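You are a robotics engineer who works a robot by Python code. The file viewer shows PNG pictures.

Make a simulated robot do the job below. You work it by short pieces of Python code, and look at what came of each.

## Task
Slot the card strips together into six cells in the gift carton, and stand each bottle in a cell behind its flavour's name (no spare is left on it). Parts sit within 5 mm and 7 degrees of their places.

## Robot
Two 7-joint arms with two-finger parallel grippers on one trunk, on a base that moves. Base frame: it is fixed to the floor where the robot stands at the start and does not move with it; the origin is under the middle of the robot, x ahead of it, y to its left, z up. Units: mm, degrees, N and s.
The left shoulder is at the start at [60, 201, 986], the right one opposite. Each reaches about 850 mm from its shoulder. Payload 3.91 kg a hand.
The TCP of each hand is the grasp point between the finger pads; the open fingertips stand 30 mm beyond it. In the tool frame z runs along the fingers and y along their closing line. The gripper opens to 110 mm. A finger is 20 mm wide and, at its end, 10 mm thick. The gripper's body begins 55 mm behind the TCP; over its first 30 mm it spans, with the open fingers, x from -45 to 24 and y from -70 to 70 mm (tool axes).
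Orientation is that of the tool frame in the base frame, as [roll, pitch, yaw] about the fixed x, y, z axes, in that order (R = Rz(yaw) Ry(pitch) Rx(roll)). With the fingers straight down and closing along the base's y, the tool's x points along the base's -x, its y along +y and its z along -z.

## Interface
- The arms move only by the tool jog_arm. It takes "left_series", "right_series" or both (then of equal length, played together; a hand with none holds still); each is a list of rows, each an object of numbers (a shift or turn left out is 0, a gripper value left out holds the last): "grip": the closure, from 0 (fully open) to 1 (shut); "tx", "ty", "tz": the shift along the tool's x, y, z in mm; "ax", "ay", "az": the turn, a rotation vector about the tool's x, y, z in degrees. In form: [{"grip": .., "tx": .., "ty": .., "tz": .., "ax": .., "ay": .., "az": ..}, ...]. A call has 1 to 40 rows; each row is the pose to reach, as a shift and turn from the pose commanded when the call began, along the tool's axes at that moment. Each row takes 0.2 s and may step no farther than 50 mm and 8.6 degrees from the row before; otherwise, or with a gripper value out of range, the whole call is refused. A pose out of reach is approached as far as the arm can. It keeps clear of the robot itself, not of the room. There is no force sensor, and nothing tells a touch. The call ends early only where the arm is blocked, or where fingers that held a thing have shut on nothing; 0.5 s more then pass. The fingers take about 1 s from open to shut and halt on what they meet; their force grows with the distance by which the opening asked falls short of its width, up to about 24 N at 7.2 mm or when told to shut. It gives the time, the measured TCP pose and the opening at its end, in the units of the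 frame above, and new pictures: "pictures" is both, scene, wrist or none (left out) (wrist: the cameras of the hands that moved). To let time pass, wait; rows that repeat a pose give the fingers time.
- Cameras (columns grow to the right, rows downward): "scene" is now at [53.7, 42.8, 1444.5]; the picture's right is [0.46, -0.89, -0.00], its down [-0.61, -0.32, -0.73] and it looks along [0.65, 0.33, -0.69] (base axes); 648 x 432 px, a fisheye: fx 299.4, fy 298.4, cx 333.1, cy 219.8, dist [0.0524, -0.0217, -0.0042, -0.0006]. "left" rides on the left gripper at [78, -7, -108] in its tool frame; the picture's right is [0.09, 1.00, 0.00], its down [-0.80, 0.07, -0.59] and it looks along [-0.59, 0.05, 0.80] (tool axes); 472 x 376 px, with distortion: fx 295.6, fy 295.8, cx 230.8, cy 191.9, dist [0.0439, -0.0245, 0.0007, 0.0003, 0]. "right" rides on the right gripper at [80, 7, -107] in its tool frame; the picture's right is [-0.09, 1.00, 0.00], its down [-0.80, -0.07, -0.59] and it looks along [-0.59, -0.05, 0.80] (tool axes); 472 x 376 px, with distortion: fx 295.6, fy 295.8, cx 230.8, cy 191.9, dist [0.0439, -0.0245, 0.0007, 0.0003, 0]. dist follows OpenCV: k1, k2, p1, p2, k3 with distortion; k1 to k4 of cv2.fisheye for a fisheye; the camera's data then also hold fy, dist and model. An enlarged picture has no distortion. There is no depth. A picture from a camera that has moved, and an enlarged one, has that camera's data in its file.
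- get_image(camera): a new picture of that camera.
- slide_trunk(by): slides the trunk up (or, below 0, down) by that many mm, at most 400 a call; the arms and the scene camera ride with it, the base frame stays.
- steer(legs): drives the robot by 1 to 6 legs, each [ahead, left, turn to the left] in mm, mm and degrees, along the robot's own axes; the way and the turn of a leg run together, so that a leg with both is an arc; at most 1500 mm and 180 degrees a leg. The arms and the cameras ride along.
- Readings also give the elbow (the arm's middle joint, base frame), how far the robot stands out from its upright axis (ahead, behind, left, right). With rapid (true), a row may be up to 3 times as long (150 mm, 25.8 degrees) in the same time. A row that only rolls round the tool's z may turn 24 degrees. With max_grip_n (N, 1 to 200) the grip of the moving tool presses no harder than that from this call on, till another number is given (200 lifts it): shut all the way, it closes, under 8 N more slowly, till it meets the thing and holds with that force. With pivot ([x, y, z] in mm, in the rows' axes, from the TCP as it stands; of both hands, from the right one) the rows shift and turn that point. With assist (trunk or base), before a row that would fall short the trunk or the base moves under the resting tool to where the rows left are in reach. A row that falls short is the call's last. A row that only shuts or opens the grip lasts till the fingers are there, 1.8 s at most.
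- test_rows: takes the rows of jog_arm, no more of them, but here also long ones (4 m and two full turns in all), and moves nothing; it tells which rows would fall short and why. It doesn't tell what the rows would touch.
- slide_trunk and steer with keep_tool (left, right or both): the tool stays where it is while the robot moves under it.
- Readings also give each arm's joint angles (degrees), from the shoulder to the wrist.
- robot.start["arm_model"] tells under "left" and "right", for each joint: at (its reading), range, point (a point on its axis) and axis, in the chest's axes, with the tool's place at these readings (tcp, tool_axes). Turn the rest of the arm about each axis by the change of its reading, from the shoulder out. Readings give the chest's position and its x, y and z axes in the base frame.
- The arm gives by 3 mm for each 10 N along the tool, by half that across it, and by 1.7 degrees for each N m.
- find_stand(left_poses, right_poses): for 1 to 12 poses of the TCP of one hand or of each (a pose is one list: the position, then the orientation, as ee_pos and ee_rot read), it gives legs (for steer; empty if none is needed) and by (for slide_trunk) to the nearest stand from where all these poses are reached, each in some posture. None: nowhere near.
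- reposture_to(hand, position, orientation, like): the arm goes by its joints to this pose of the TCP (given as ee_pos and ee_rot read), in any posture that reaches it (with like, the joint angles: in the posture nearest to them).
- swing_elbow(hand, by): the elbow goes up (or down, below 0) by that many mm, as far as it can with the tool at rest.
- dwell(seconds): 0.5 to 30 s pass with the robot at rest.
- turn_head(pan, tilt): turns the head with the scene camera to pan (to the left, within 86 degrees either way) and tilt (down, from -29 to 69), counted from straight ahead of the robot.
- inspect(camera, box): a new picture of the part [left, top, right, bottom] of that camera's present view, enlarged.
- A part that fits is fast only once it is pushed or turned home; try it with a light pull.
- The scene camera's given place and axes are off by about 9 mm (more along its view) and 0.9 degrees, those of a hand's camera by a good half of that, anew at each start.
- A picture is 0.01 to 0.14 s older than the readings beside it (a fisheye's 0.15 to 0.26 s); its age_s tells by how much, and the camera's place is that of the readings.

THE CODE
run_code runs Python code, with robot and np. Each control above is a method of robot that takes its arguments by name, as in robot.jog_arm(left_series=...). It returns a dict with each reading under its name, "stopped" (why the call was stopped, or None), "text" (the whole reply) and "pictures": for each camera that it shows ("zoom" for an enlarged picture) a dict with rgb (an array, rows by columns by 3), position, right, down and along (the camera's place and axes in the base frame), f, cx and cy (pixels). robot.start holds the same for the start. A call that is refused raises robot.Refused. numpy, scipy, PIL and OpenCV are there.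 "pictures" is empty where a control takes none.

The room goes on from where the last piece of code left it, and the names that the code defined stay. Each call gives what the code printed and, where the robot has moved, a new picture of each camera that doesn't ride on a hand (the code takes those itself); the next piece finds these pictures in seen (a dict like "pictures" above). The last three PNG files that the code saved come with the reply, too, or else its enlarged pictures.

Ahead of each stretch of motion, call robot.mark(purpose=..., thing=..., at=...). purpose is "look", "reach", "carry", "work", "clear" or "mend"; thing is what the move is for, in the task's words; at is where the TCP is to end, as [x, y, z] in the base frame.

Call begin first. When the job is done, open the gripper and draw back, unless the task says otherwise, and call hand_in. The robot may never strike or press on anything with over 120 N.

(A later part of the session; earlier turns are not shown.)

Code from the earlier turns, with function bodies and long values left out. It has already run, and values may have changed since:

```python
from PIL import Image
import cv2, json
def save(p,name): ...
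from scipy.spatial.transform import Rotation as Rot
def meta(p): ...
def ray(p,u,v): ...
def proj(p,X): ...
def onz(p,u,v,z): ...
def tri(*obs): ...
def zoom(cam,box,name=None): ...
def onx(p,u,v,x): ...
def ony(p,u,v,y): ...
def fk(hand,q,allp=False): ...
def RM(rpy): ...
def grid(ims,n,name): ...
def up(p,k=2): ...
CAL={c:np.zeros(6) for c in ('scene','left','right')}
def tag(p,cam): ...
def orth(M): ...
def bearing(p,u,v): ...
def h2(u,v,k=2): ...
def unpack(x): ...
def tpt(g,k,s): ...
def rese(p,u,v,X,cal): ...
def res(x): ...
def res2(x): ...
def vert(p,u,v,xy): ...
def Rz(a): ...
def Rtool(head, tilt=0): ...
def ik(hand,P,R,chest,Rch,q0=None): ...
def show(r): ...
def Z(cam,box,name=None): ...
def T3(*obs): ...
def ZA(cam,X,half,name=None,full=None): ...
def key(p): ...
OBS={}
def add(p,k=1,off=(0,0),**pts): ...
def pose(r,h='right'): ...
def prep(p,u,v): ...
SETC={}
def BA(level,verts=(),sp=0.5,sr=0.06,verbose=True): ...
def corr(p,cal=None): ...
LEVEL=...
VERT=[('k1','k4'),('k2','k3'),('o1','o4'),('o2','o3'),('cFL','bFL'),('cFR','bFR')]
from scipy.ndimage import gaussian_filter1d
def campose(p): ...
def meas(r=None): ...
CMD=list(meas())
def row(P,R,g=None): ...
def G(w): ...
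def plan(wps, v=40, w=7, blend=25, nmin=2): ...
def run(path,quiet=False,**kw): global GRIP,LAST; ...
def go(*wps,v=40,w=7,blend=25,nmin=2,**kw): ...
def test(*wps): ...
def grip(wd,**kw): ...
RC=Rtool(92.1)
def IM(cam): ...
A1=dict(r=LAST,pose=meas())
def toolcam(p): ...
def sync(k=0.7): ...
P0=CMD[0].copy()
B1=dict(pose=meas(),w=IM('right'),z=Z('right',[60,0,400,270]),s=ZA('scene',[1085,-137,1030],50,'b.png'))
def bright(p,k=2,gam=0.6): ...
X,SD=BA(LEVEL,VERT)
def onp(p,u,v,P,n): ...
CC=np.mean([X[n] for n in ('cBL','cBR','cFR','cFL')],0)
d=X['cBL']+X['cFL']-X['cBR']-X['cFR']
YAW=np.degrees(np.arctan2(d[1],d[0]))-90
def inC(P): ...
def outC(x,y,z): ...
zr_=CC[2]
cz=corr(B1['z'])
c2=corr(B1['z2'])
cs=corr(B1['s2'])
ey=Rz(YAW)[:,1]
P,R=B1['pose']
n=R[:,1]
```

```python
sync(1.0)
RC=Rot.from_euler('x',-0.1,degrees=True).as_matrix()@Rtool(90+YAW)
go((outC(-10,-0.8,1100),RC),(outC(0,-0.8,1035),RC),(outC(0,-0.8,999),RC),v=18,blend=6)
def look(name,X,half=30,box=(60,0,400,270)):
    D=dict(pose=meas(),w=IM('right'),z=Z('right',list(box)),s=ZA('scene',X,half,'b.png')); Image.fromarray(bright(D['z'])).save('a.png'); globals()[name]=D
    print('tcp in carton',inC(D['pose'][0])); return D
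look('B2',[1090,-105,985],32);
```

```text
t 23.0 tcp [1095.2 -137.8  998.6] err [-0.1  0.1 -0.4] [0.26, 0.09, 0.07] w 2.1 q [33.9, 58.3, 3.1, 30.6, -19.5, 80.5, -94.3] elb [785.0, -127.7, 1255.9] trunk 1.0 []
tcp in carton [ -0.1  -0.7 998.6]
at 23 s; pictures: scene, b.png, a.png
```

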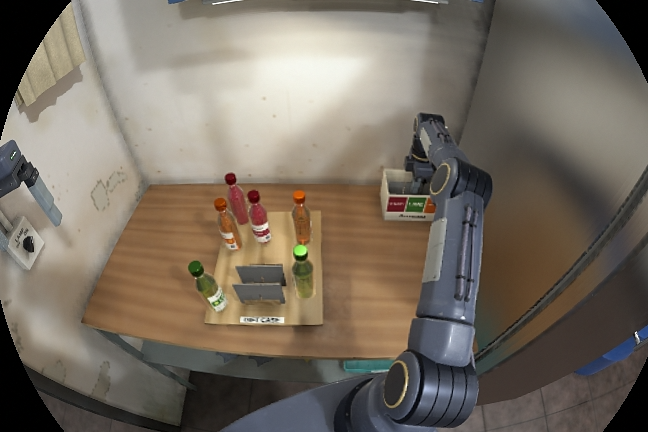

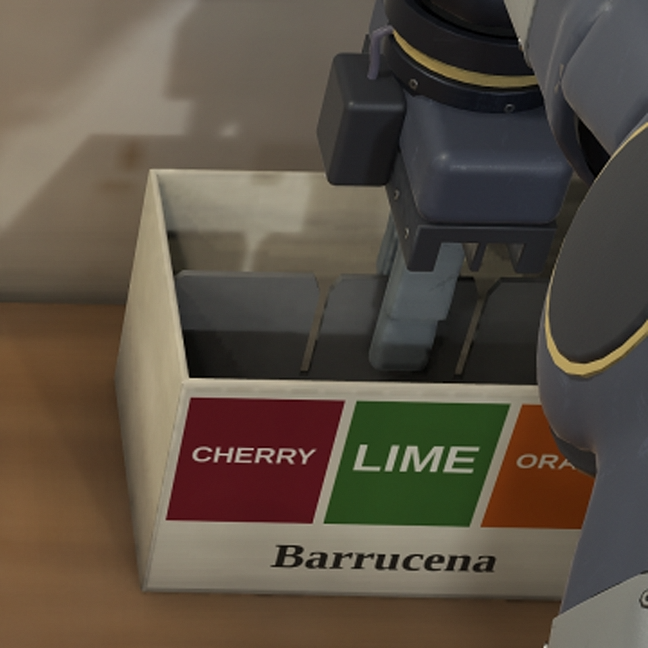

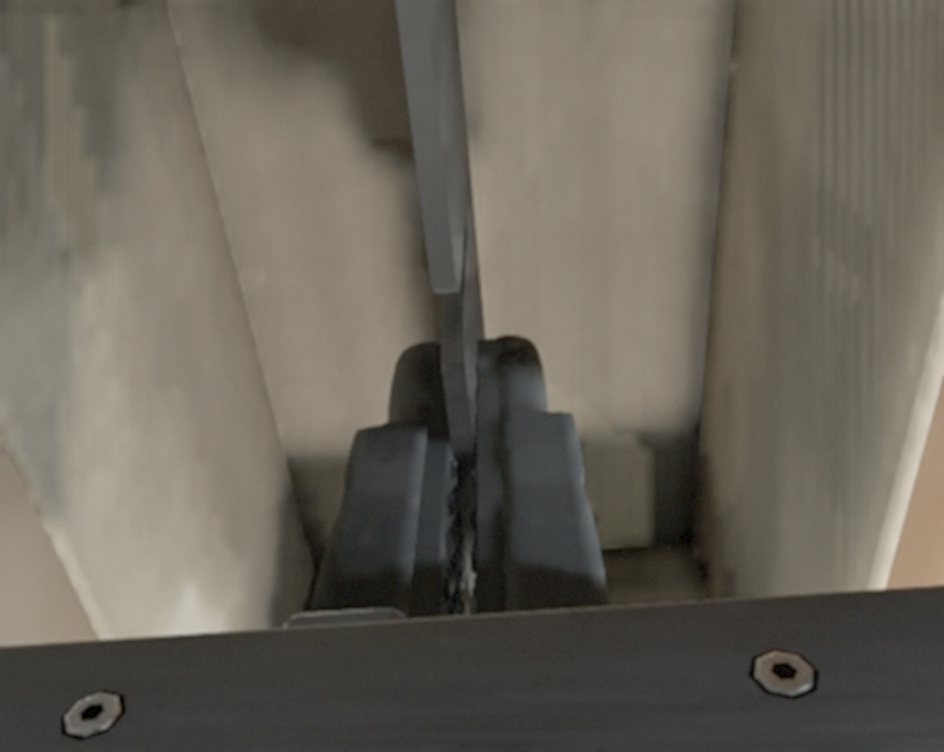

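```python
print({n:proj(corr(B2['s']),X[n])[0] for n in ('cBL','cFL','k1','k2','k4')})
tc=toolcam(B2['z']); P,R=B2['pose']
print('floor lines',[onz(tc,*h2(*uv),P[2]-904) for uv in [(167,2),(270,400),(736,2),(703,400)]])
print('rim',[onz(tc,*h2(*uv),P[2]-1008.8) for uv in [(97,636),(887,588),(942,385)]])
print('strip bottom front edge',[onz(tc,*h2(*uv),88) for uv in [(456,2),(470,170),(484,330)]])
print('strip top',[onz(tc,*h2(*uv),-6) for uv in [(396,2),(431,2),(428,250),(455,250)]])
go((CMD[0]+[0,0,-7.6],CMD[1]),v=4)
look('B3',[1090,-105,985],32);
```

```text
{'cBL': array([151.5, 168.8]), 'cFL': array([184.1, 383.5]), 'k1': array([192.7, 397.8]), 'k2': array([346.9, 400.4]), 'k4': array([167.8, 519.9])}
floor lines [array([ 60.8, -57.4,  94.6]), array([-29.9, -58. ,  94.6]), array([50. , 58.2, 94.6]), array([-40.4,  57.8,  94.6])]
rim [array([-17.2, -61. , -10.2]), array([-18. ,  61.3, -10.2]), array([ 15.6,  61.5, -10.2])]
strip bottom front edge [array([55.7,  1.6, 88. ]), array([24.5,  1.4, 88. ]), array([-12.6,   1.2,  88. ])]
strip top [array([62.2, -1.5, -6. ]), array([61.9,  2. , -6. ]), array([37. , -1.5, -6. ]), array([36.7,  1.8, -6. ])]
t 24.1 tcp [1093.7 -137.4  992. ] err [-1.5  0.5  0.6] [0.08, -0.05, 0.09] w 2.1 q [33.9, 58.3, 2.9, 31.8, -19.7, 79.1, -94.0] elb [785.0, -127.7, 1255.9] trunk 1.0 []
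tcp in carton [ -1.5  -0.3 992. ]
at 24 s; pictures: scene, b.png, a.png
```

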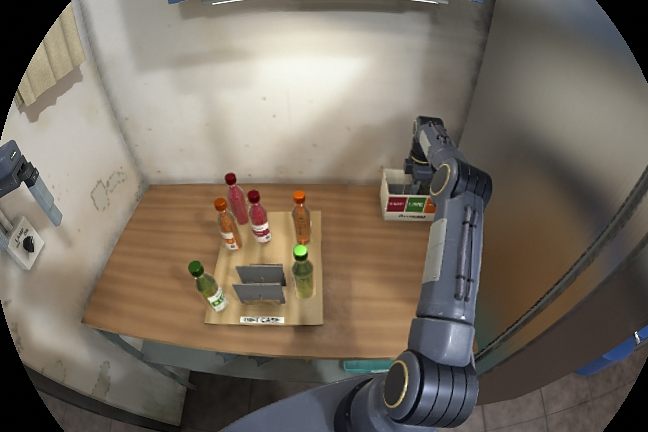

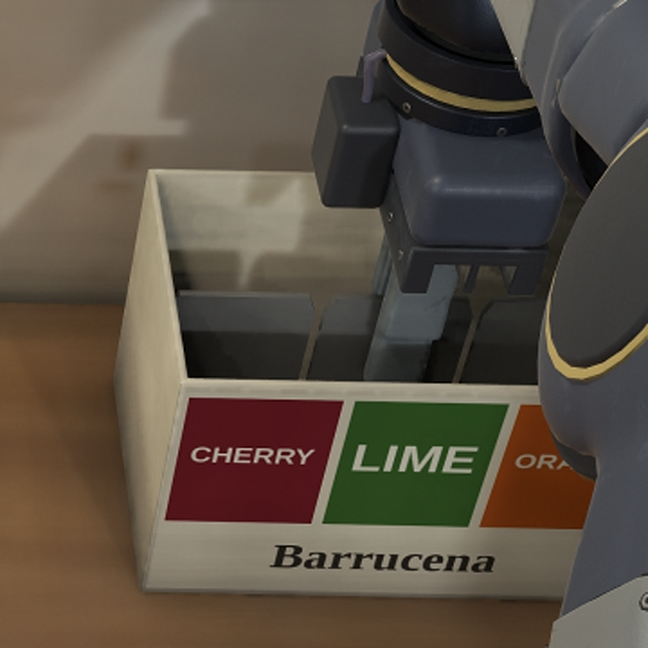

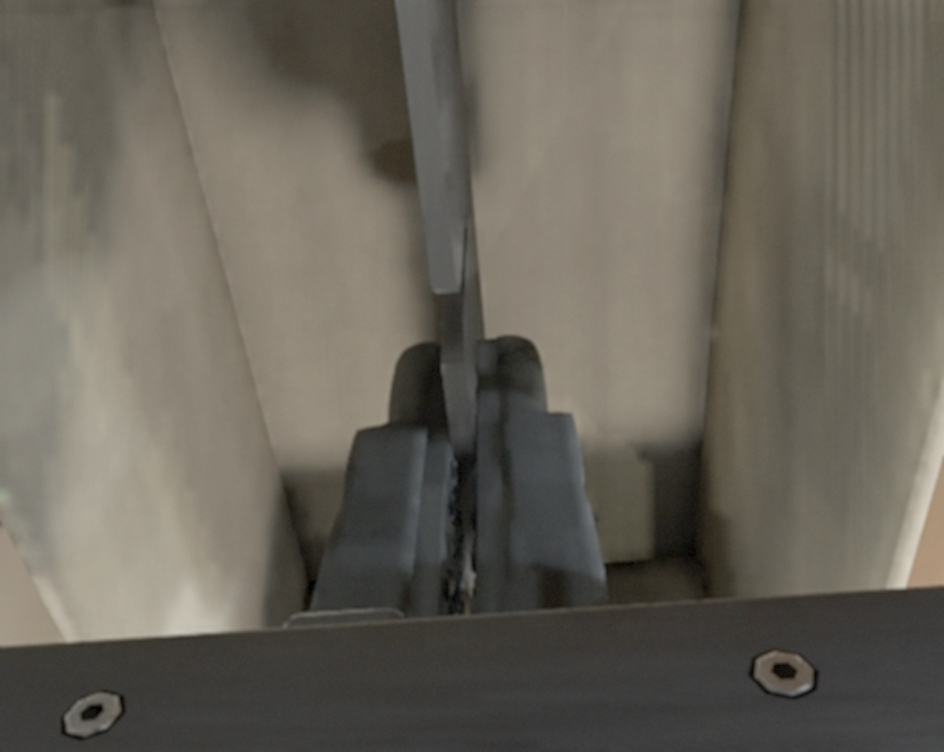

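```python
def track(pa,pb,u,v,h=25,s=45):
    a=cv2.cvtColor(pa['rgb'],cv2.COLOR_RGB2GRAY).astype(np.float32);b=cv2.cvtColor(pb['rgb'],cv2.COLOR_RGB2GRAY).astype(np.float32)
    x0=max(0,u-h-s);y0=max(0,v-h-s)
    m=cv2.matchTemplate(b[y0:v+h+s+1,x0:u+h+s+1],a[v-h:v+h+1,u-h:u+h+1],cv2.TM_CCOEFF_NORMED); j,i=np.unravel_index(m.argmax(),m.shape)
    def sub(a,b,c): return 0.5*(a-c)/(a-2*b+c)
    return x0+i+h+sub(*m[j,i-1:i+2]),y0+j+h+sub(*m[j-1:j+2,i])
def moved(pa,pb,u,v,x):
    u2,v2=track(pa,pb,u,v); q=dict(pb); 
    for k in ('position','right','down','along'): q[k]=pa[k]
    return (onx(corr(q),u2,v2,x)-onx(corr(pa),u,v,x)).round(2).tolist()
for uv,x in [((340,180),1075),((420,230),1040),((310,280),1095),((345,410),1033)]: print(uv,moved(B2['s'],B3['s'],*uv,x))
tc=toolcam(B3['z'])
for dz in (87,88,89,90): print(dz,[onz(tc,*h2(*uv),dz)[1].round(2) for uv in [(155,2),(262,400),(740,2),(707,400)]])
```

```text
(340, 180) [0.0, -0.15, -9.61]
(420, 230) [0.0, 0.07, -9.6]
(310, 280) [0.0, -9.56, 0.81]
(345, 410) [0.0, 0.43, -0.07]
87 [np.float64(-57.32), np.float64(-57.58), np.float64(57.11), np.float64(56.88)]
88 [np.float64(-57.66), np.float64(-57.92), np.float64(57.37), np.float64(57.14)]
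89 [np.float64(-57.99), np.float64(-58.26), np.float64(57.62), np.float64(57.39)]
90 [np.float64(-58.33), np.float64(-58.6), np.float64(57.88), np.float64(57.64)]
at 24 s; pictures: none, as the robot has not moved
```

```python
def edge_h(p,v,u0,u1,hv=3,ch=None):
    a=p['rgb'][v-hv:v+hv+1].astype(float).mean(0); gq=gaussian_filter1d(a,1.2,axis=0,order=1); m=np.linalg.norm(gq,axis=1)
    i=u0+np.argmax(m[u0:u1]); return i+0.5*(m[i-1]-m[i+1])/(m[i-1]-2*m[i]+m[i+1])
for D,ul,ur in ((B2,(32,50),(443,456)),(B3,(14,32),(454,466))):
    tc=toolcam(D['z']); a=edge_h(D['z'],308,*ul,hv=1); b=edge_h(D['z'],280,*ur,hv=1); print(a,b)
    for dz in np.arange(-22,-6,2): 
        A_,B_=onz(tc,a,308,dz),onz(tc,b,280,dz); print('  ',dz,round(B_[1]-A_[1],2),round((B_[1]+A_[1])/2,2),end=';')
    print()
print(meta(B2['s']),meta(B3['s']))
print([track(B2['s'],B3['s'],*uv) for uv in [(340,180),(420,230),(345,410),(170,180)]])
```

```text
44.15375380506896 446.11262529755794
   -22 106.91 1.06;   -20 109.44 0.9;   -18 111.98 0.74;   -16 114.51 0.59;   -14 117.05 0.43;   -12 119.59 0.27;   -10 122.12 0.12;   -8 124.66 -0.04;
25.849703749978854 456.17061084163197
   -22 114.47 -0.16;   -20 117.18 -0.35;   -18 119.9 -0.53;   -16 122.62 -0.72;   -14 125.33 -0.9;   -12 128.05 -1.09;   -10 130.76 -1.27;   -8 133.48 -1.46;
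{'position': array([ 387.8,   79.6, 1596.8]), 'right': array([ 0.1, -1. ,  0. ]), 'down': array([-0.7, -0.1, -0.7]), 'along': array([ 0.7,  0. , -0.7]), 'f': 2417.3, 'cx': -269.6, 'cy': 585.7, 'age_s': 0.201, 'cam': 'scene'} {'position': array([ 387.3,   80.1, 1596.9]), 'right': array([ 0.1, -1. ,  0. ]), 'down': array([-0.7, -0.1, -0.7]), 'along': array([ 0.7,  0. , -0.7]), 'f': 2417.3, 'cx': -269.6, 'cy': 585.7, 'age_s': 0.219, 'cam': 'scene'}
[(np.float64(335.118396691978), np.float64(201.94811330735683)), (np.float64(413.57879614830017), np.float64(252.25394195318222)), (np.float64(343.74899899959564), np.float64(410.0885801464319)), (np.float64(168.73161634802818), np.float64(180.20875418186188))]
at 24 s; pictures: none, as the robot has not moved
```

```python
robot.mark(purpose='clear',thing='long card strip',at=[1095,-138,1100])
grip(24)
look('B4',[1090,-105,985],32);
```

```text
t 25.1 tcp [1093.3 -136.9  990.8] err [-2.   0.9 -0.6] [0.07, 0.02, 0.14] w 24.2 q [33.9, 58.3, 2.9, 32.2, -19.7, 78.9, -93.9] elb [785.0, -127.7, 1255.9] trunk 1.0 []
tcp in carton [ -2.    0.2 990.8]
at 25 s; pictures: scene, b.png, a.png
```

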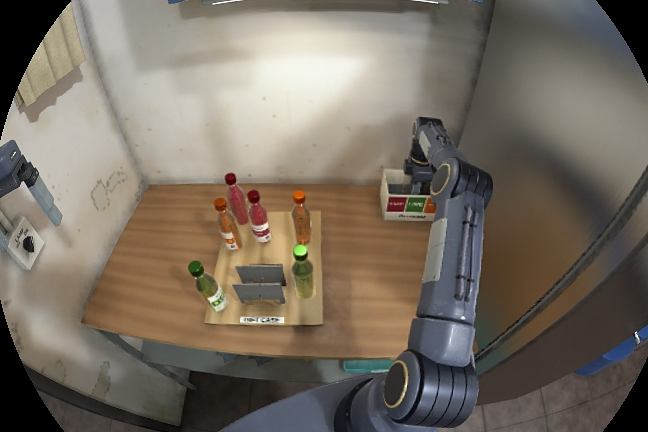

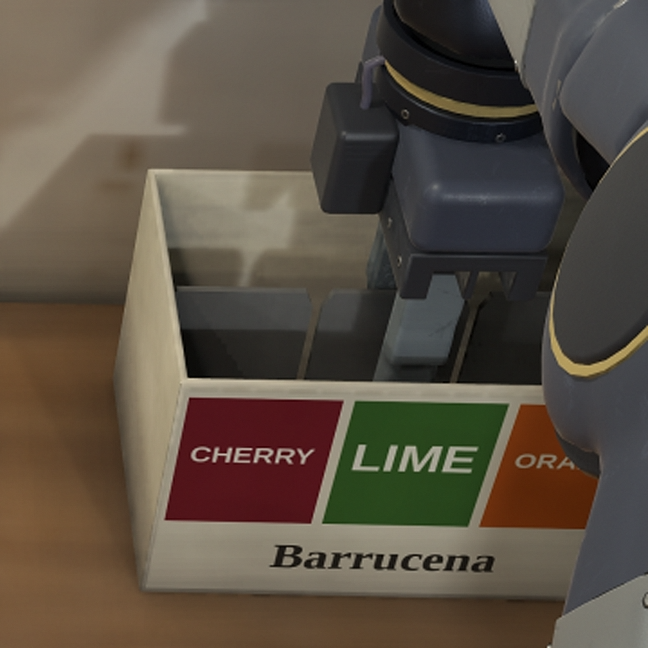

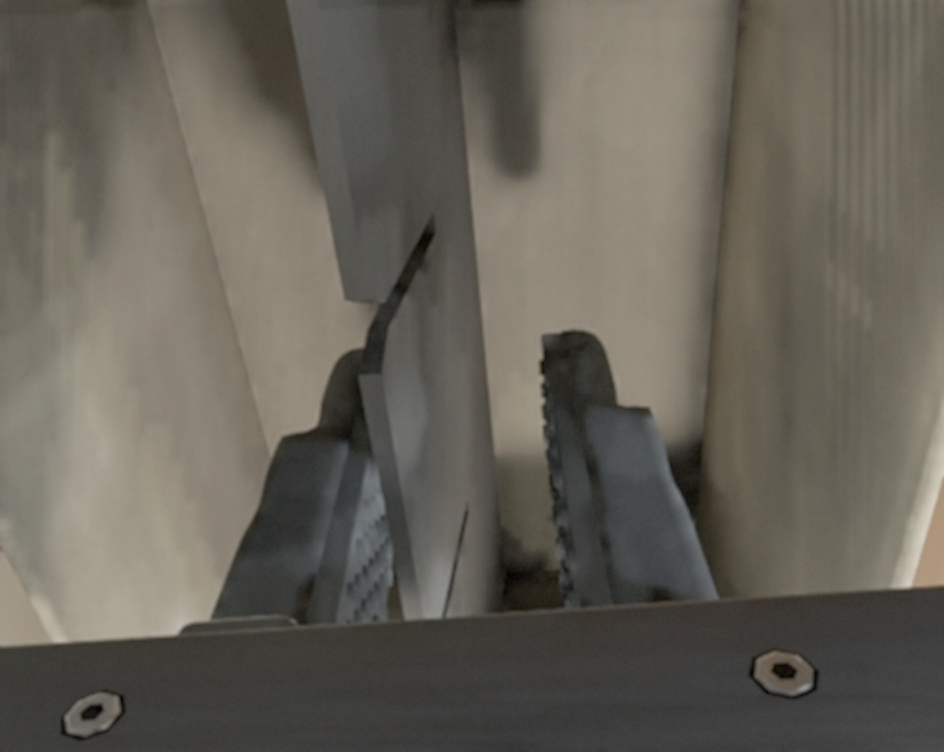

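```python
tc=toolcam(B4['z'])
print('bottom front edge',[onz(tc,*h2(*uv),87) for uv in [(455,2),(470,200),(494,450)]],'top',[onz(tc,*h2(*uv),-7) for uv in [(287,2),(339,255)]])
robot.mark(purpose='mend',thing='long card strip',at=CMD[0].round(1).tolist())
run([(CMD[0],CMD[1],G(w_)) for w_ in (20.5,17,13,9,5.5,5.5,5.5)])
look('B5',[1090,-105,985],32);
```

```text
bottom front edge [array([55.8,  1.5, 87. ]), array([18.4,  0.8, 87. ]), array([-46.3,   1. ,  87. ])] top [array([ 63.3, -12.4,  -7. ]), array([ 37.7, -12. ,  -7. ])]
t 27.7 tcp [1093.8 -138.1  991.3] err [-1.5 -0.3 -0.1] [0.09, 0.16, 0.14] w 5.0 q [33.9, 58.5, 2.9, 31.6, -19.6, 79.4, -94.1] elb [787.2, -128.3, 1253.9] trunk 1.0 []
tcp in carton [ -1.5  -1.1 991.3]
at 28 s; pictures: scene, b.png, a.png
```

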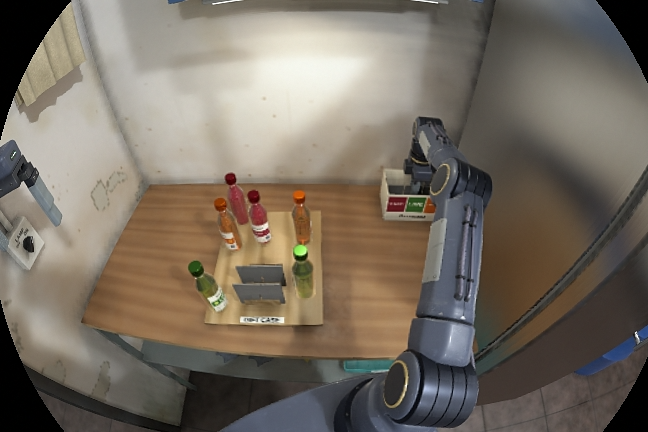

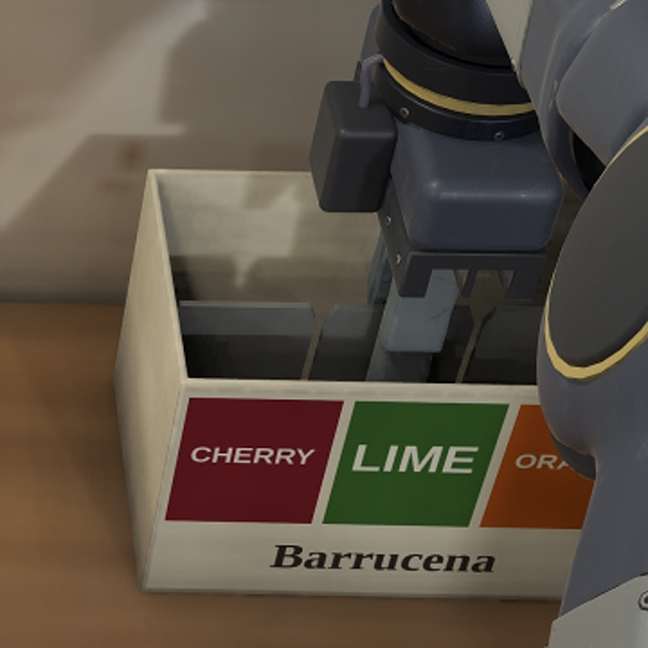

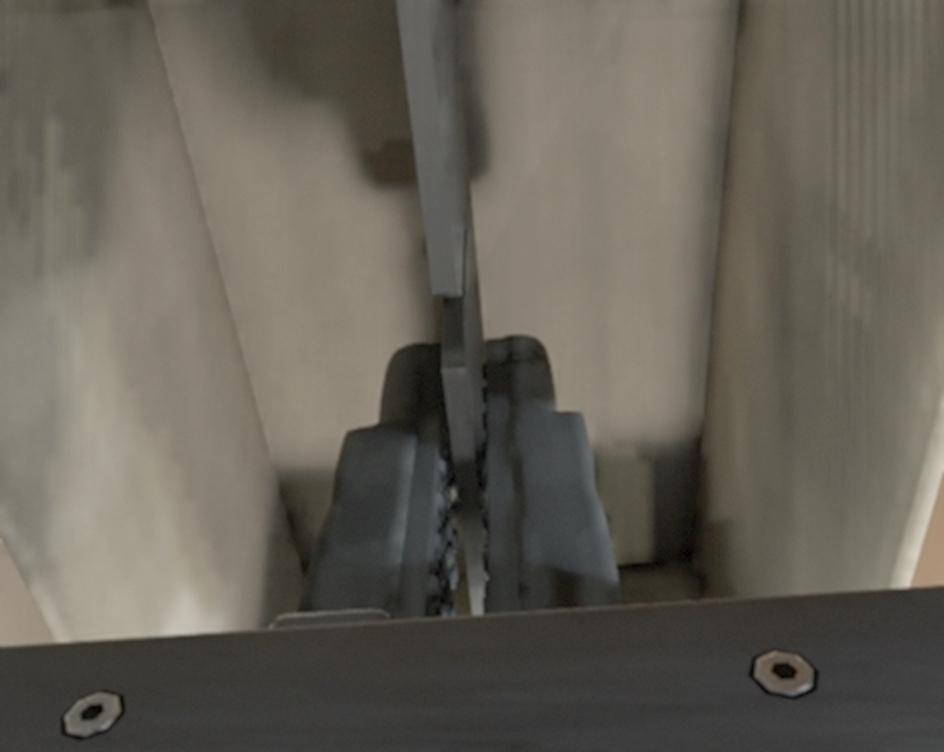

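```python
robot.mark(purpose='clear',thing='long card strip',at=[1095,-138,1100])
run([(CMD[0],CMD[1],G(w_)) for w_ in (14,28)])
look('B6',[1090,-105,985],32);
```

```text
t 28.9 tcp [1093.2 -137.4  991.2] err [-2.1  0.5 -0.2] [0.18, -0.11, 0.21] w 28.2 q [34.0, 58.1, 3.0, 32.6, -19.6, 78.5, -93.9] elb [784.3, -126.4, 1257.2] trunk 1.0 []
tcp in carton [ -2.   -0.2 991.2]
at 29 s; pictures: scene, b.png, a.png
```

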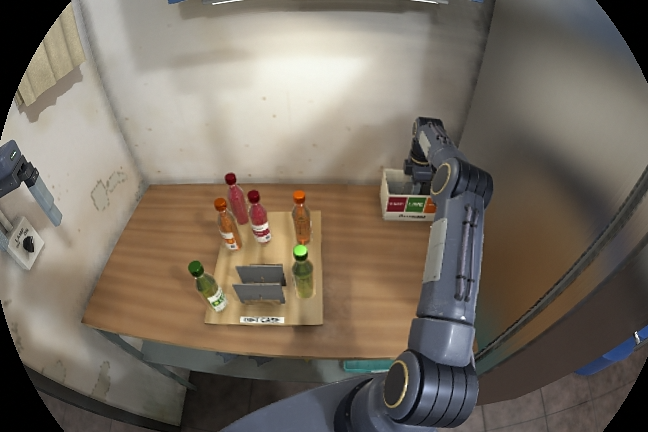

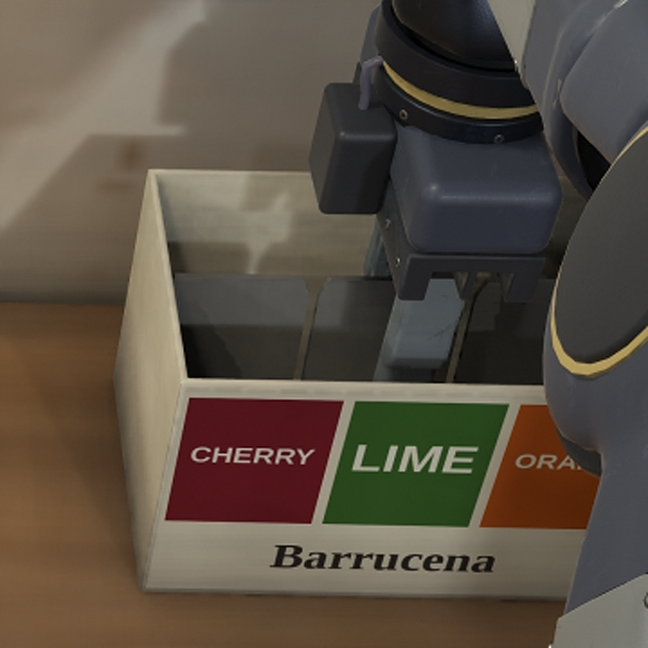

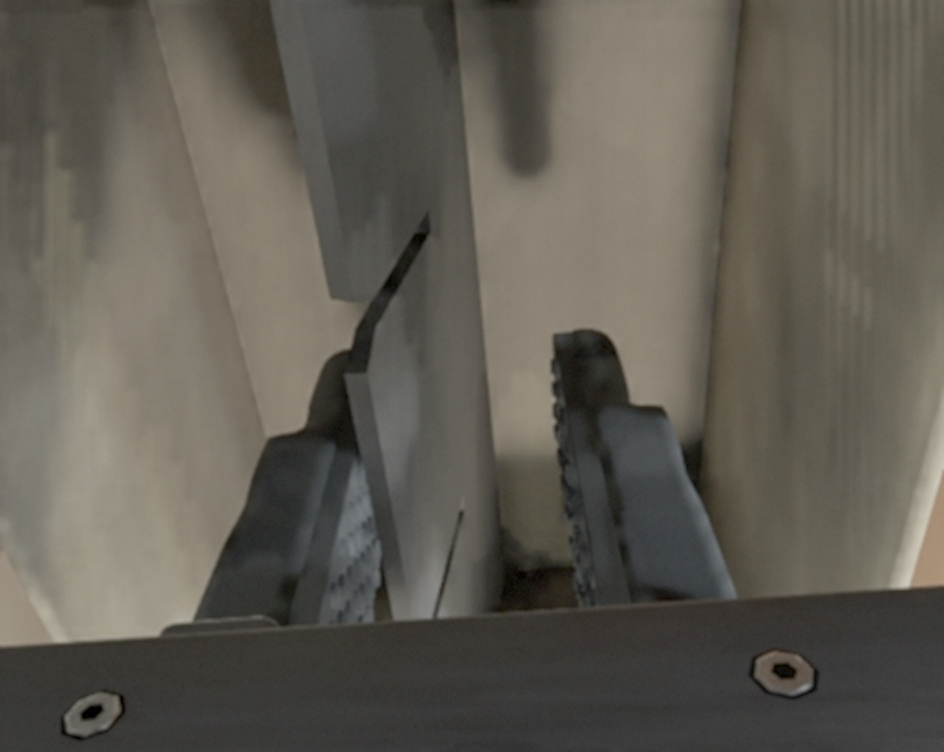

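```python
robot.mark(purpose='mend',thing='long card strip',at=(CMD[0]+[0,0,-4]).round(1).tolist())
P0=CMD[0].copy(); R0=CMD[1]
grip(0)
B7=dict(pose=meas(),z=Z('right',[60,0,400,270]),s=ZA('scene',[1090,-105,985],32))
go((P0+[0,0,-5],R0),v=3)
import time
look('B8',[1090,-105,985],32)
def state(D):
    tc=toolcam(D['z']); z=D['z']
    a=edge_h(z,312,2,45,hv=1); b=edge_h(z,288,445,470,hv=1)
    f=lambda dz:(onz(tc,a,312,dz)[1],onz(tc,b,288,dz)[1]); w0=np.diff(f(0))[0]; w1=np.diff(f(-10))[0]; dz=-10*(122.1-w0)/(w1-w0)
    return 'rim dz',round(dz,2),'centre',round(np.mean(f(dz)),2),'slot corner',np.round(track(B3['z'],z,222,144,h=9,s=12),2).tolist()
for D in (B3,B5,B7,B8): print(state(D))
```

```text
t 29.7 tcp [1094.2 -137.6  991.4] err [-1.1  0.3 -0. ] [0.14, -0.05, 0.22] w 2.4 q [34.0, 58.3, 3.0, 32.1, -19.6, 78.8, -94.0] elb [784.6, -127.7, 1258.7] trunk 1.0 []
t 30.6 tcp [1094.1 -137.6  991.3] err [-1.2  0.3  4.9] [0.15, -0.13, 0.21] w 2.2 q [34.0, 58.5, 3.0, 31.9, -19.6, 78.8, -94.0] elb [784.7, -128.9, 1255.8] trunk 1.0 []
tcp in carton [ -1.2  -0.5 991.3]
('rim dz', np.float64(-16.35), 'centre', np.float64(-0.65), 'slot corner', [221.96, 144.0])
('rim dz', np.float64(-17.69), 'centre', np.float64(-0.91), 'slot corner', [222.55, 144.83])
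('rim dz', np.float64(-18.28), 'centre', np.float64(-0.68), 'slot corner', [222.0, 146.68])
('rim dz', np.float64(-18.32), 'centre', np.float64(-0.72), 'slot corner', [222.01, 146.67])
at 31 s; pictures: scene, b.png, a.png
```

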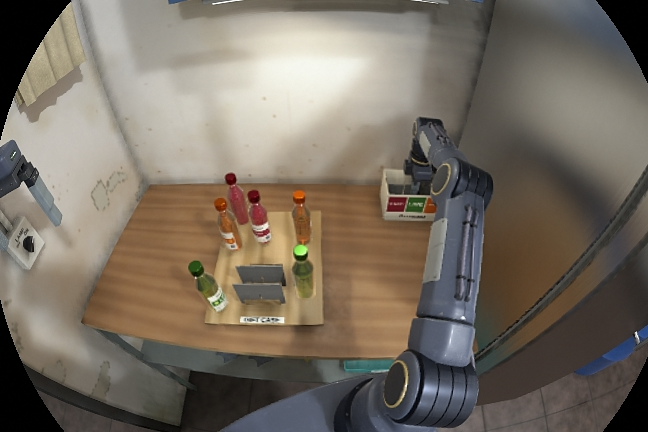

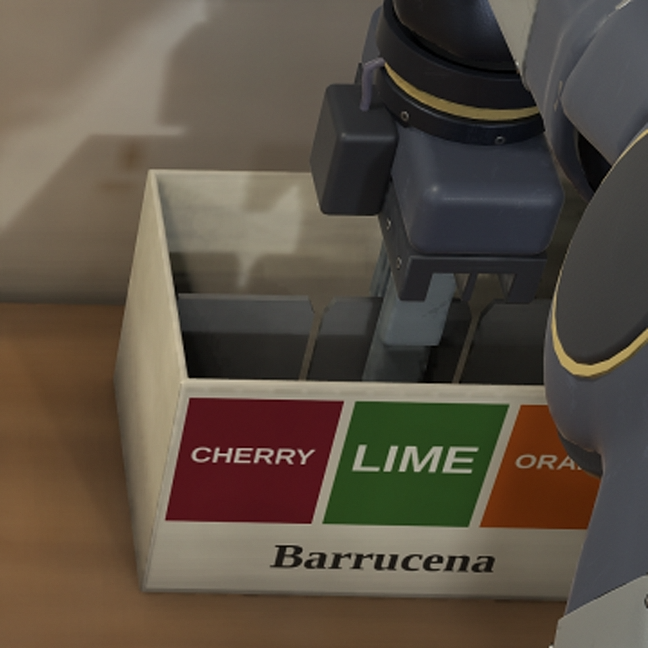

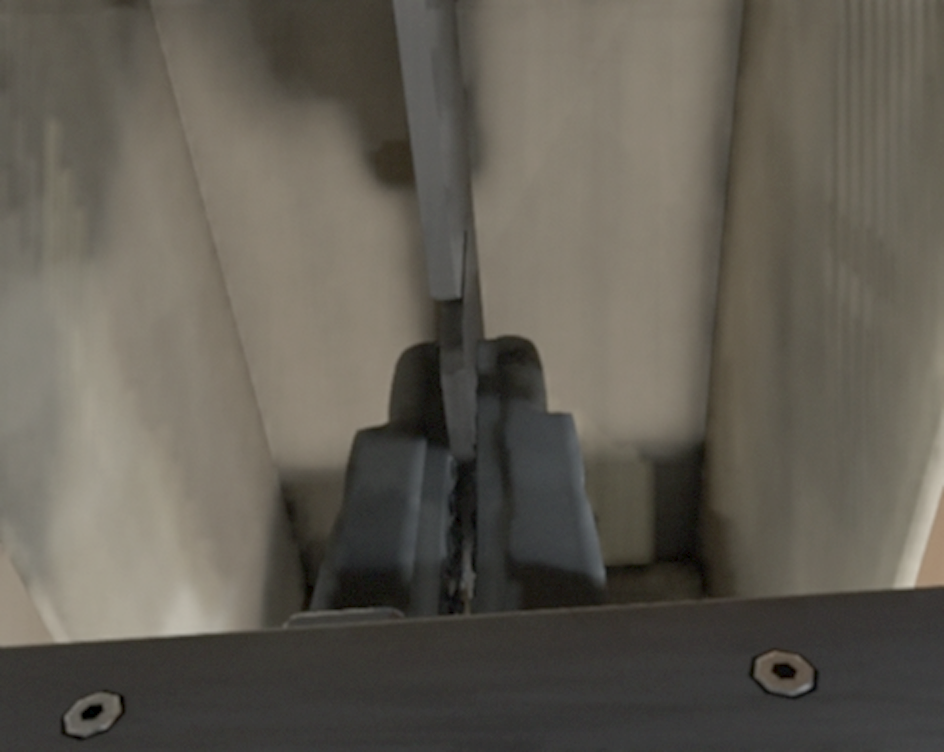

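```python
robot.mark(purpose='clear',thing='long card strip',at=P0.round(1).tolist())
path=[(P0+[0,0,dz],R0,None) for dz in (-2.5,0,0,0)]+[(P0,R0,G(w_)) for w_ in (5.5,5.5,5.5,5.5,5.5,13)]
r=robot.jog_arm(right_series=[row(*q) for q in path]); LAST=r; CMD[0]=P0.copy(); GRIP=G(13)
seq=[]
for i in range(10):
    q=robot.inspect(camera='right',box=[60,0,400,270]); z=tag(q['pictures']['zoom'],'right'); seq.append(z); time.sleep(0.1)
    print(q.get('time'),z['age_s'],round(edge_h(z,20,150,215),2),end=' | ')
print(r['time'],r['right_width'],r['stopped'])
look('B9',[1090,-105,985],32); print(state(B9)[:4])
```

```text
None 0.035 199.97 | None 0.032 203.06 | None 0.019 200.17 | None 0.019 200.18 | None 0.019 200.2 | None 0.019 200.19 | None 0.019 200.18 | None 0.019 200.21 | None 0.019 200.17 | None 0.019 200.16 | 32.9 12.6 None
tcp in carton [ -0.2  -0.7 991.6]
('rim dz', np.float64(-17.64), 'centre', np.float64(-0.01))
at 33 s; pictures: scene, b.png, a.png
```

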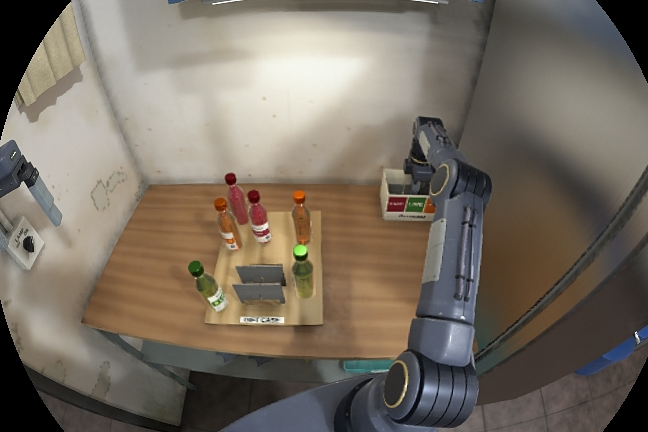

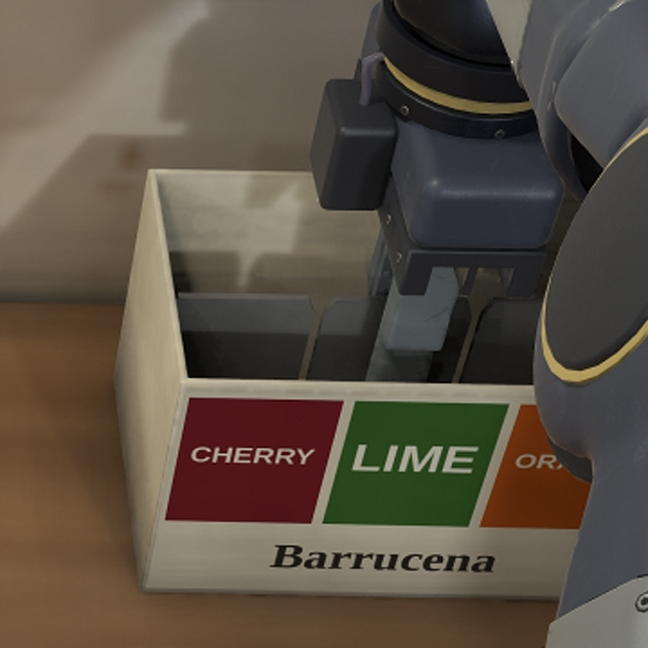

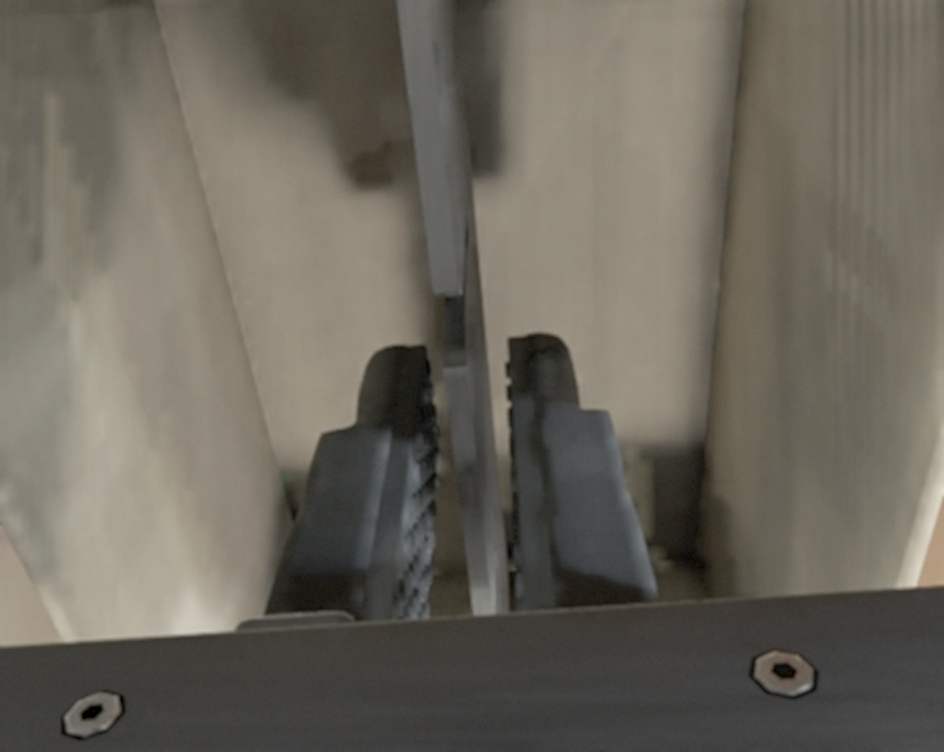

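```python
P,R=A1['pose']; cs=corr(A1['s'])
for yy in (15,22,30): print(yy,[R.T@(onp(cs,*uv,P+R[:,1]*yy,R[:,1])-P) for uv in [(510,118),(458,85),(541,84)]])
tc=toolcam(B9['z']); print('long top',[onz(tc,*h2(*uv),-6.8) for uv in [(397,2),(432,2),(429,255),(457,255),(472,612),(489,612)]],'foot',[onz(tc,*h2(*uv),87.3) for uv in [(473,200),(494,420)]])
def rack(a,b,off=20):
    c=(X[a]+X[b])/2; d=X[a]-X[b]; d/=np.linalg.norm(d); return c-off*d,np.degrees(np.arctan2(d[1],d[0]))
G1,h1=rack('s1L','s1R'); G2,h2_=rack('s2L','s2R'); print(G1,h1,G2,h2_)
robot.mark(purpose='clear',thing='long card strip',at=(P0+[0,0,60]).round(1).tolist())
R1=Rtool(95.6)
path=plan([(P0+[0,0,15],R0,32),(P0+[0,0,85],R0),([1040,-85,1165],R0),([G1[0],G1[1],1165],R1),([G1[0],G1[1],1060],R1)],blend=14)
print([ (q[0]-P0).round(1).tolist() for q in path[:5]])
robot.mark(purpose='reach',thing='first short card strip',at=[round(G1[0]),round(G1[1]),1008])
run(path)
look('C1',[770,260,1040],50);
```

```text
15 [array([  84.3,   15. , -106.3]), array([  67.9,   15. , -122.2]), array([  96.7,   15. , -122.1])]
22 [array([  85.5,   22. , -112.7]), array([  69.3,   22. , -128.4]), array([  97.7,   22. , -128.3])]
30 [array([  86.8,   30. , -120.1]), array([  70.9,   30. , -135.5]), array([  98.7,   30. , -135.4])]
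long top [array([62.3, -1.4, -6.8]), array([61.9,  2.2, -6.8]), array([36.7, -1.4, -6.8]), array([36.4,  2. , -6.8]), array([-20.4,  -1.6,  -6.8]), array([-20.6,   1.1,  -6.8])] foot [array([18.3,  1.5, 87.3]), array([-37.4,   1.7,  87.3])]
[ 770.8  252.8 1004.3] 95.79413613057424 [ 720.2  248.2 1004.3] 95.46001743441936
[[0.0, -0.0, 14.8], [-0.0, 0.0, 48.1], [-3.6, 3.5, 86.9], [-21.0, 20.0, 118.6], [-40.2, 38.4, 149.3]]
t 38.3 tcp [ 770.4  253.2 1062.2] err [-0.3  0.4  2.2] [0.23, -0.14, -0.01] w 31.4 q [-14.0, 36.8, 10.8, 93.7, -28.6, 61.2, -27.0] elb [667.3, -6.0, 1418.1] trunk 1.0 []
tcp in carton [-310.2  402.  1062.2]
at 38 s; pictures: scene, b.png, a.png
```

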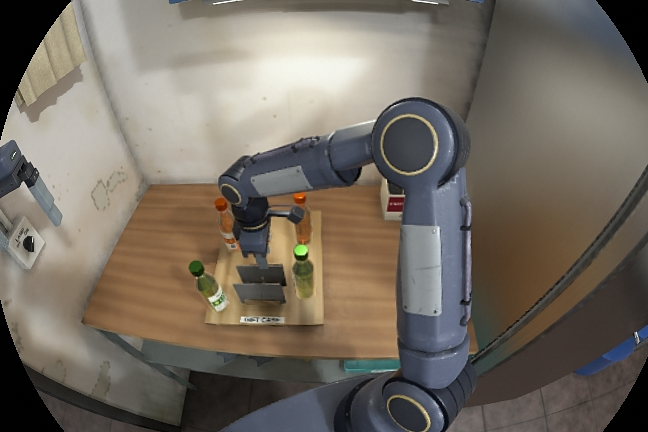

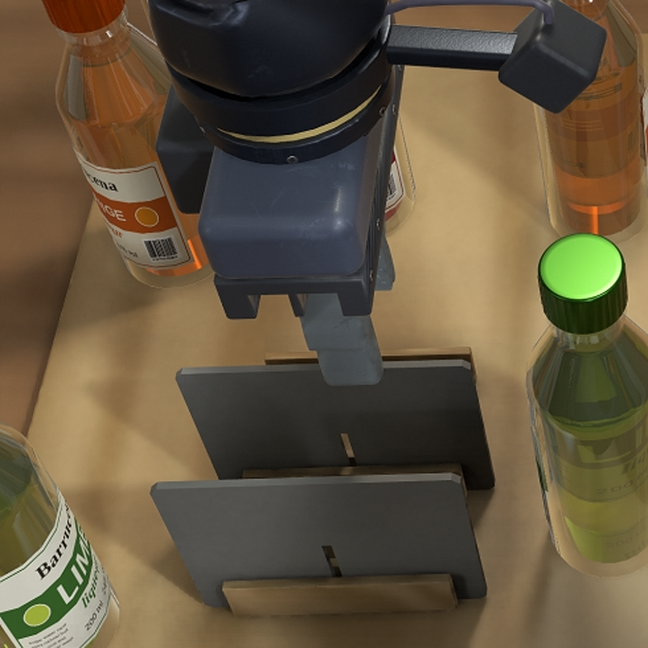

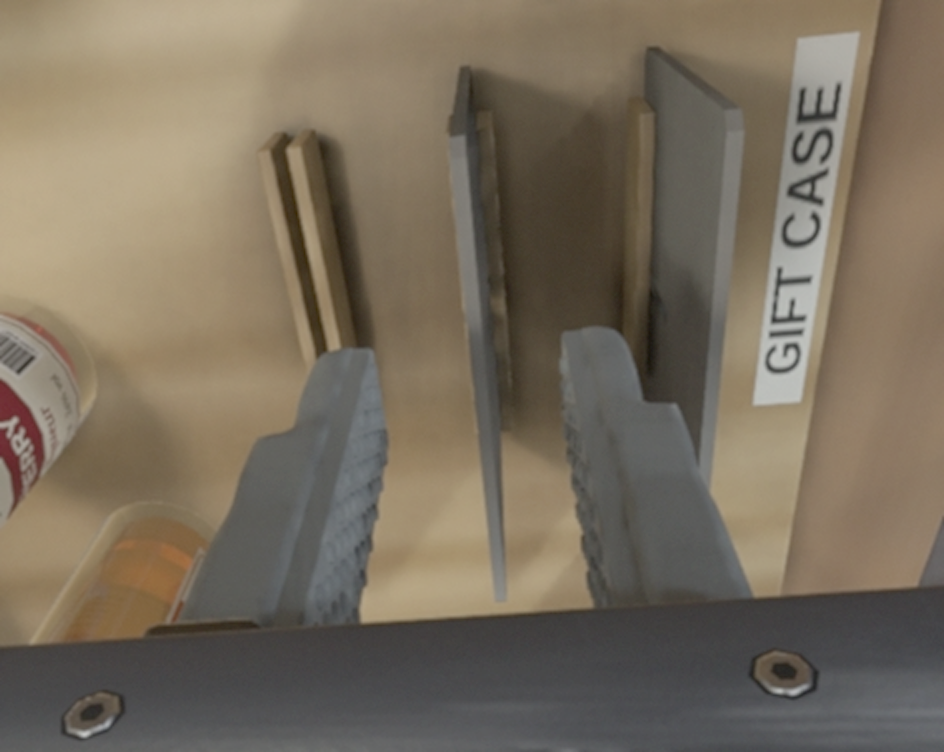

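```python
tc=toolcam(C1['z']); dz=C1['pose'][0][2]-1004.3
print('top',[onz(tc,*h2(*uv),dz) for uv in [(457.5,136),(501,601)]],'foot',onz(tc,*h2(465,66),dz+91.5))
add(C1['z'],2,s1R=(457.5,136),s1L=(501,601),s2R=(734,131),l2=(860,31),l4=(798,38),l1=(801,403),l3=(753,406))
X,SD=BA(LEVEL,VERT,verbose=False); print({k:v.round(2).tolist() for k,v in CAL.items()}); print(SETC[key(C1['z'])]); print([X[n] for n in ('s1L','s1R','s2L','s2R','l1','limeR')])
z=ZA('scene',[1090,-70,990],22,'a.png'); print(proj(corr(z),[outC(0,84,998),outC(0,60,998)]))
```

```text
top [array([37.2,  0.6, 57.9]), array([-74.6,   0.2,  57.9])] foot [ 37.1   0.6 149.4]
{'scene': [-0.39, 0.61, 9.16, 0.64, 0.89, 0.34], 'left': [1.01, -1.5, -0.31, 0.05, 0.66, 0.23], 'right': [1.6, 8.92, 7.4, 0.07, -0.44, 0.05]}
[-0.1 -0.2  0.1  0.   0.  -0. ]
[array([ 763. ,  327.3, 1004.6]), array([ 773.9,  217.8, 1004.5]), array([ 712.9,  322.7, 1004.5]), array([ 723.7,  214.3, 1004.6]), array([658.3, 317.3, 910.4]), array([ 758.2,  164.9, 1091.3])]
[[279.3 305.4]
 [343.5 306.6]]
at 38 s; pictures: a.png
```

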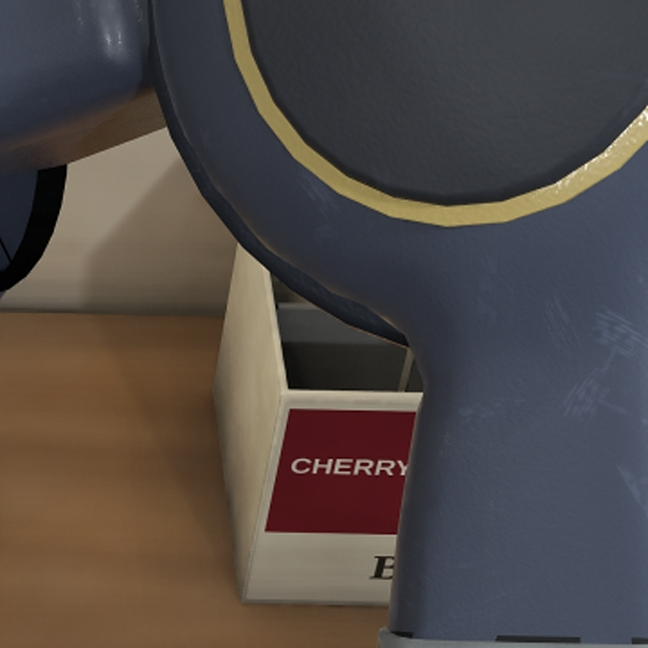

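```python
sync(1.0)
go((CMD[0]+[-0.3,-1.3,1006-CMD[0][2]],R1),v=25)
grip(0)
C2=dict(pose=meas(),z=Z('right',[60,0,400,270]))
R2=Rtool(YAW)
robot.mark(purpose='carry',thing='first short card strip',at=outC(-20,29.5,1000).round(1).tolist())
sync(0.7); P1=CMD[0].copy()
go(([P1[0],P1[1],1228],CMD[1]),([1010,-30,1215],Rtool(YAW+8)),(outC(-20.5,31,1150),R2),(outC(-20.5,31,1118),R2),blend=20)
look('C3',[1085,-105,1030],32);
```

```text
t 39.4 tcp [ 770.1  252.1 1005.5] err [-0.1  0.2 -0.5] [0.1, -0.06, -0.03] w 31.4 q [-13.1, 42.1, 8.6, 96.8, -31.4, 52.9, -25.0] elb [686.5, 14.9, 1399.7] trunk 1.0 []
t 40.2 tcp [ 770.2  251.8 1005.8] err [ 0.1 -0.1 -0.2] [0.09, -0.07, -0.05] w 1.9 q [-13.1, 42.1, 8.6, 96.8, -31.4, 53.0, -25.0] elb [686.5, 14.9, 1399.7] trunk 1.0 []
t 46.2 tcp [1072.7 -108.  1116.2] err [-0.9 -1.2 -1.8] [0.07, 0.03, 0.17] w 1.9 q [23.9, 48.1, -10.1, 32.1, -9.7, 90.0, -4.2] elb [760.5, -99.8, 1322.4] trunk 1.0 []
tcp in carton [ -21.4   29.8 1116.2]
at 46 s; pictures: scene, b.png, a.png
```

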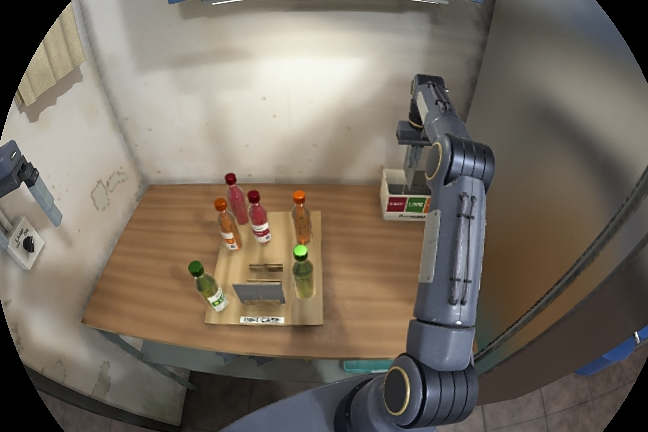

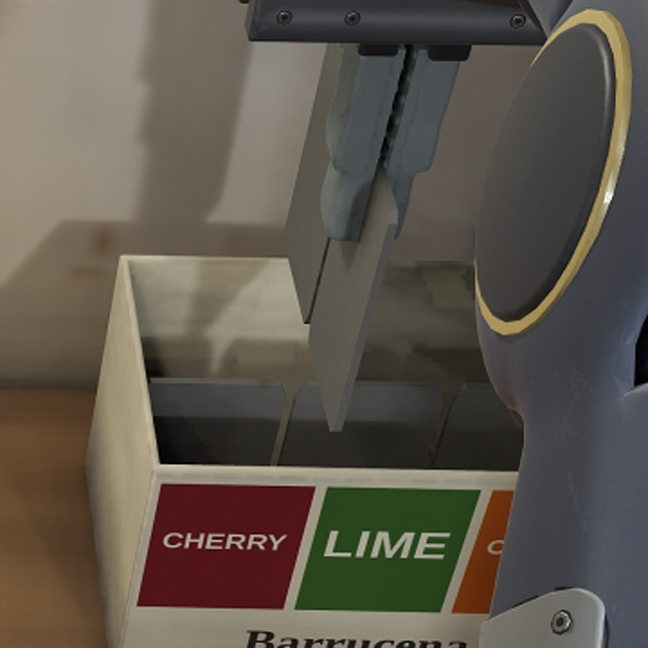

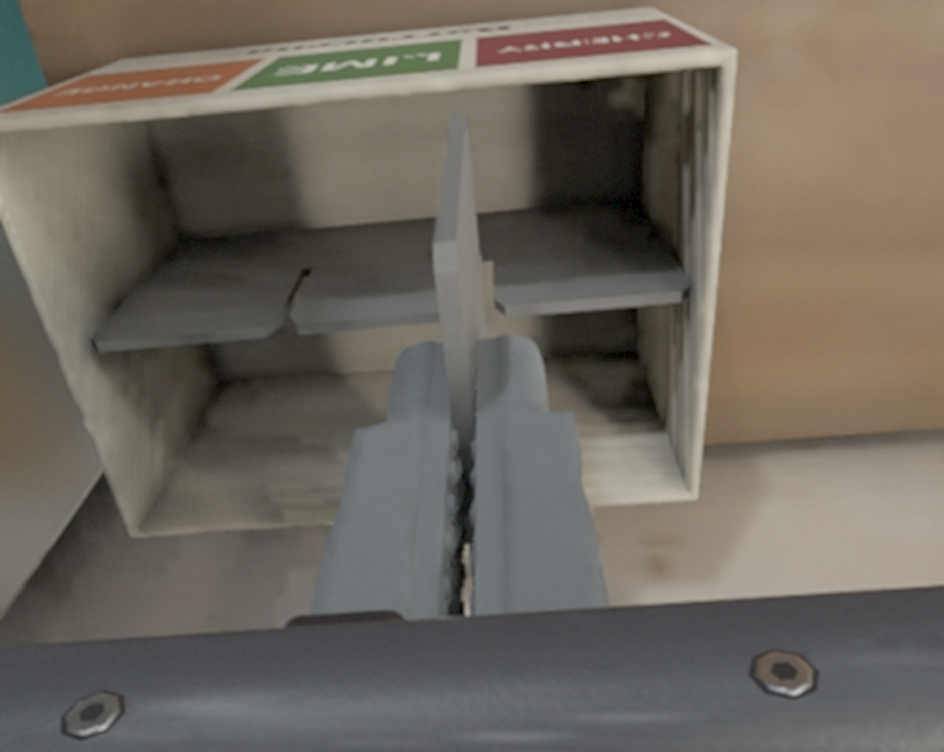

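```python
C3['z2']=Z('right',[170,40,300,143]); Image.fromarray(bright(C3['z2'])).save('a.png')
C3['s2']=ZA('scene',[1085,-107,1020],14,'b.png')
add(C3['z'],2,cFL=(738,49),cBL=(698,499),cBR=(131,537),bFL=(656,7),k1=(711,44),k2=(476,67),k4=(664,20))
X,SD=BA(LEVEL,VERT,verbose=False); print({k:v.round(2).tolist() for k,v in CAL.items()}); print(SETC[key(C3['z'])].round(2).tolist()); print([inC(X[n]) for n in ('cFL','cBL','cBR','cFR')])
tc=toolcam(C3['z']); cz=corr(C3['z']); P,R=C3['pose']
# pose of the tool as the fitted camera has it
def toolpose(q):
    t=toolcam(q); Rt=np.stack([t['right'],t['down'],t['along']],1); Rw=np.stack([q['right'],q['down'],q['along']],1); R=Rw@Rt.T; return q['position']-R@t['position'],R
Pv,Rv=toolpose(cz); print('tcp by vision',inC(Pv),Rot.from_matrix(Rv@R2.T).as_rotvec(degrees=True).round(2).tolist())
print('long top',[inC(onz(cz,*h2(*uv),998.1)) for uv in [(98,347),(270,333),(299,329),(507,310),(683,297)]])
print('long foot',[inC(onz(cz,*h2(*uv),904)) for uv in [(320,227),(430,219),(520,210)]])
print('held: top near',onz(tc,*h2(445.5,272),1.2),onz(tc,*h2(444,241),3.7),'foot near',onz(tc,*h2(459,115),92.9))
```

```text
{'scene': [-0.02, 0.59, 9.91, 0.62, 0.84, 0.34], 'left': [0.93, -1.52, 0.15, 0.06, 0.69, 0.23], 'right': [1.47, 8.85, 7.88, 0.06, -0.39, 0.01]}
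[-1.27, 0.31, 0.2, -0.02, -0.03, -0.04]
[array([ -61.5,   91.1, 1008.5]), array([  60.6,   90.6, 1008.5]), array([  59.8,  -89.1, 1008.5]), array([ -61.7,  -88.5, 1008.4])]
tcp by vision [ -21.6   28.8 1116.5] [-0.01, -0.06, 0.08]
long top [array([ -0.8, -82.2, 998.1]), array([ -0.6, -31.7, 998.1]), array([ -1.1, -23.2, 998.1]), array([ -1.5,  36. , 998.1]), array([ -0.9,  84.8, 998.1])]
long foot [array([ -2.9, -31.6, 904. ]), array([ -2.1,   9.8, 904. ]), array([ -2.4,  43.3, 904. ])]
held: top near [31.7 -0.3  1.2] [34.9 -0.2  3.7] foot near [34.6 -0.1 92.9]
at 46 s; pictures: a.png, b.png
```

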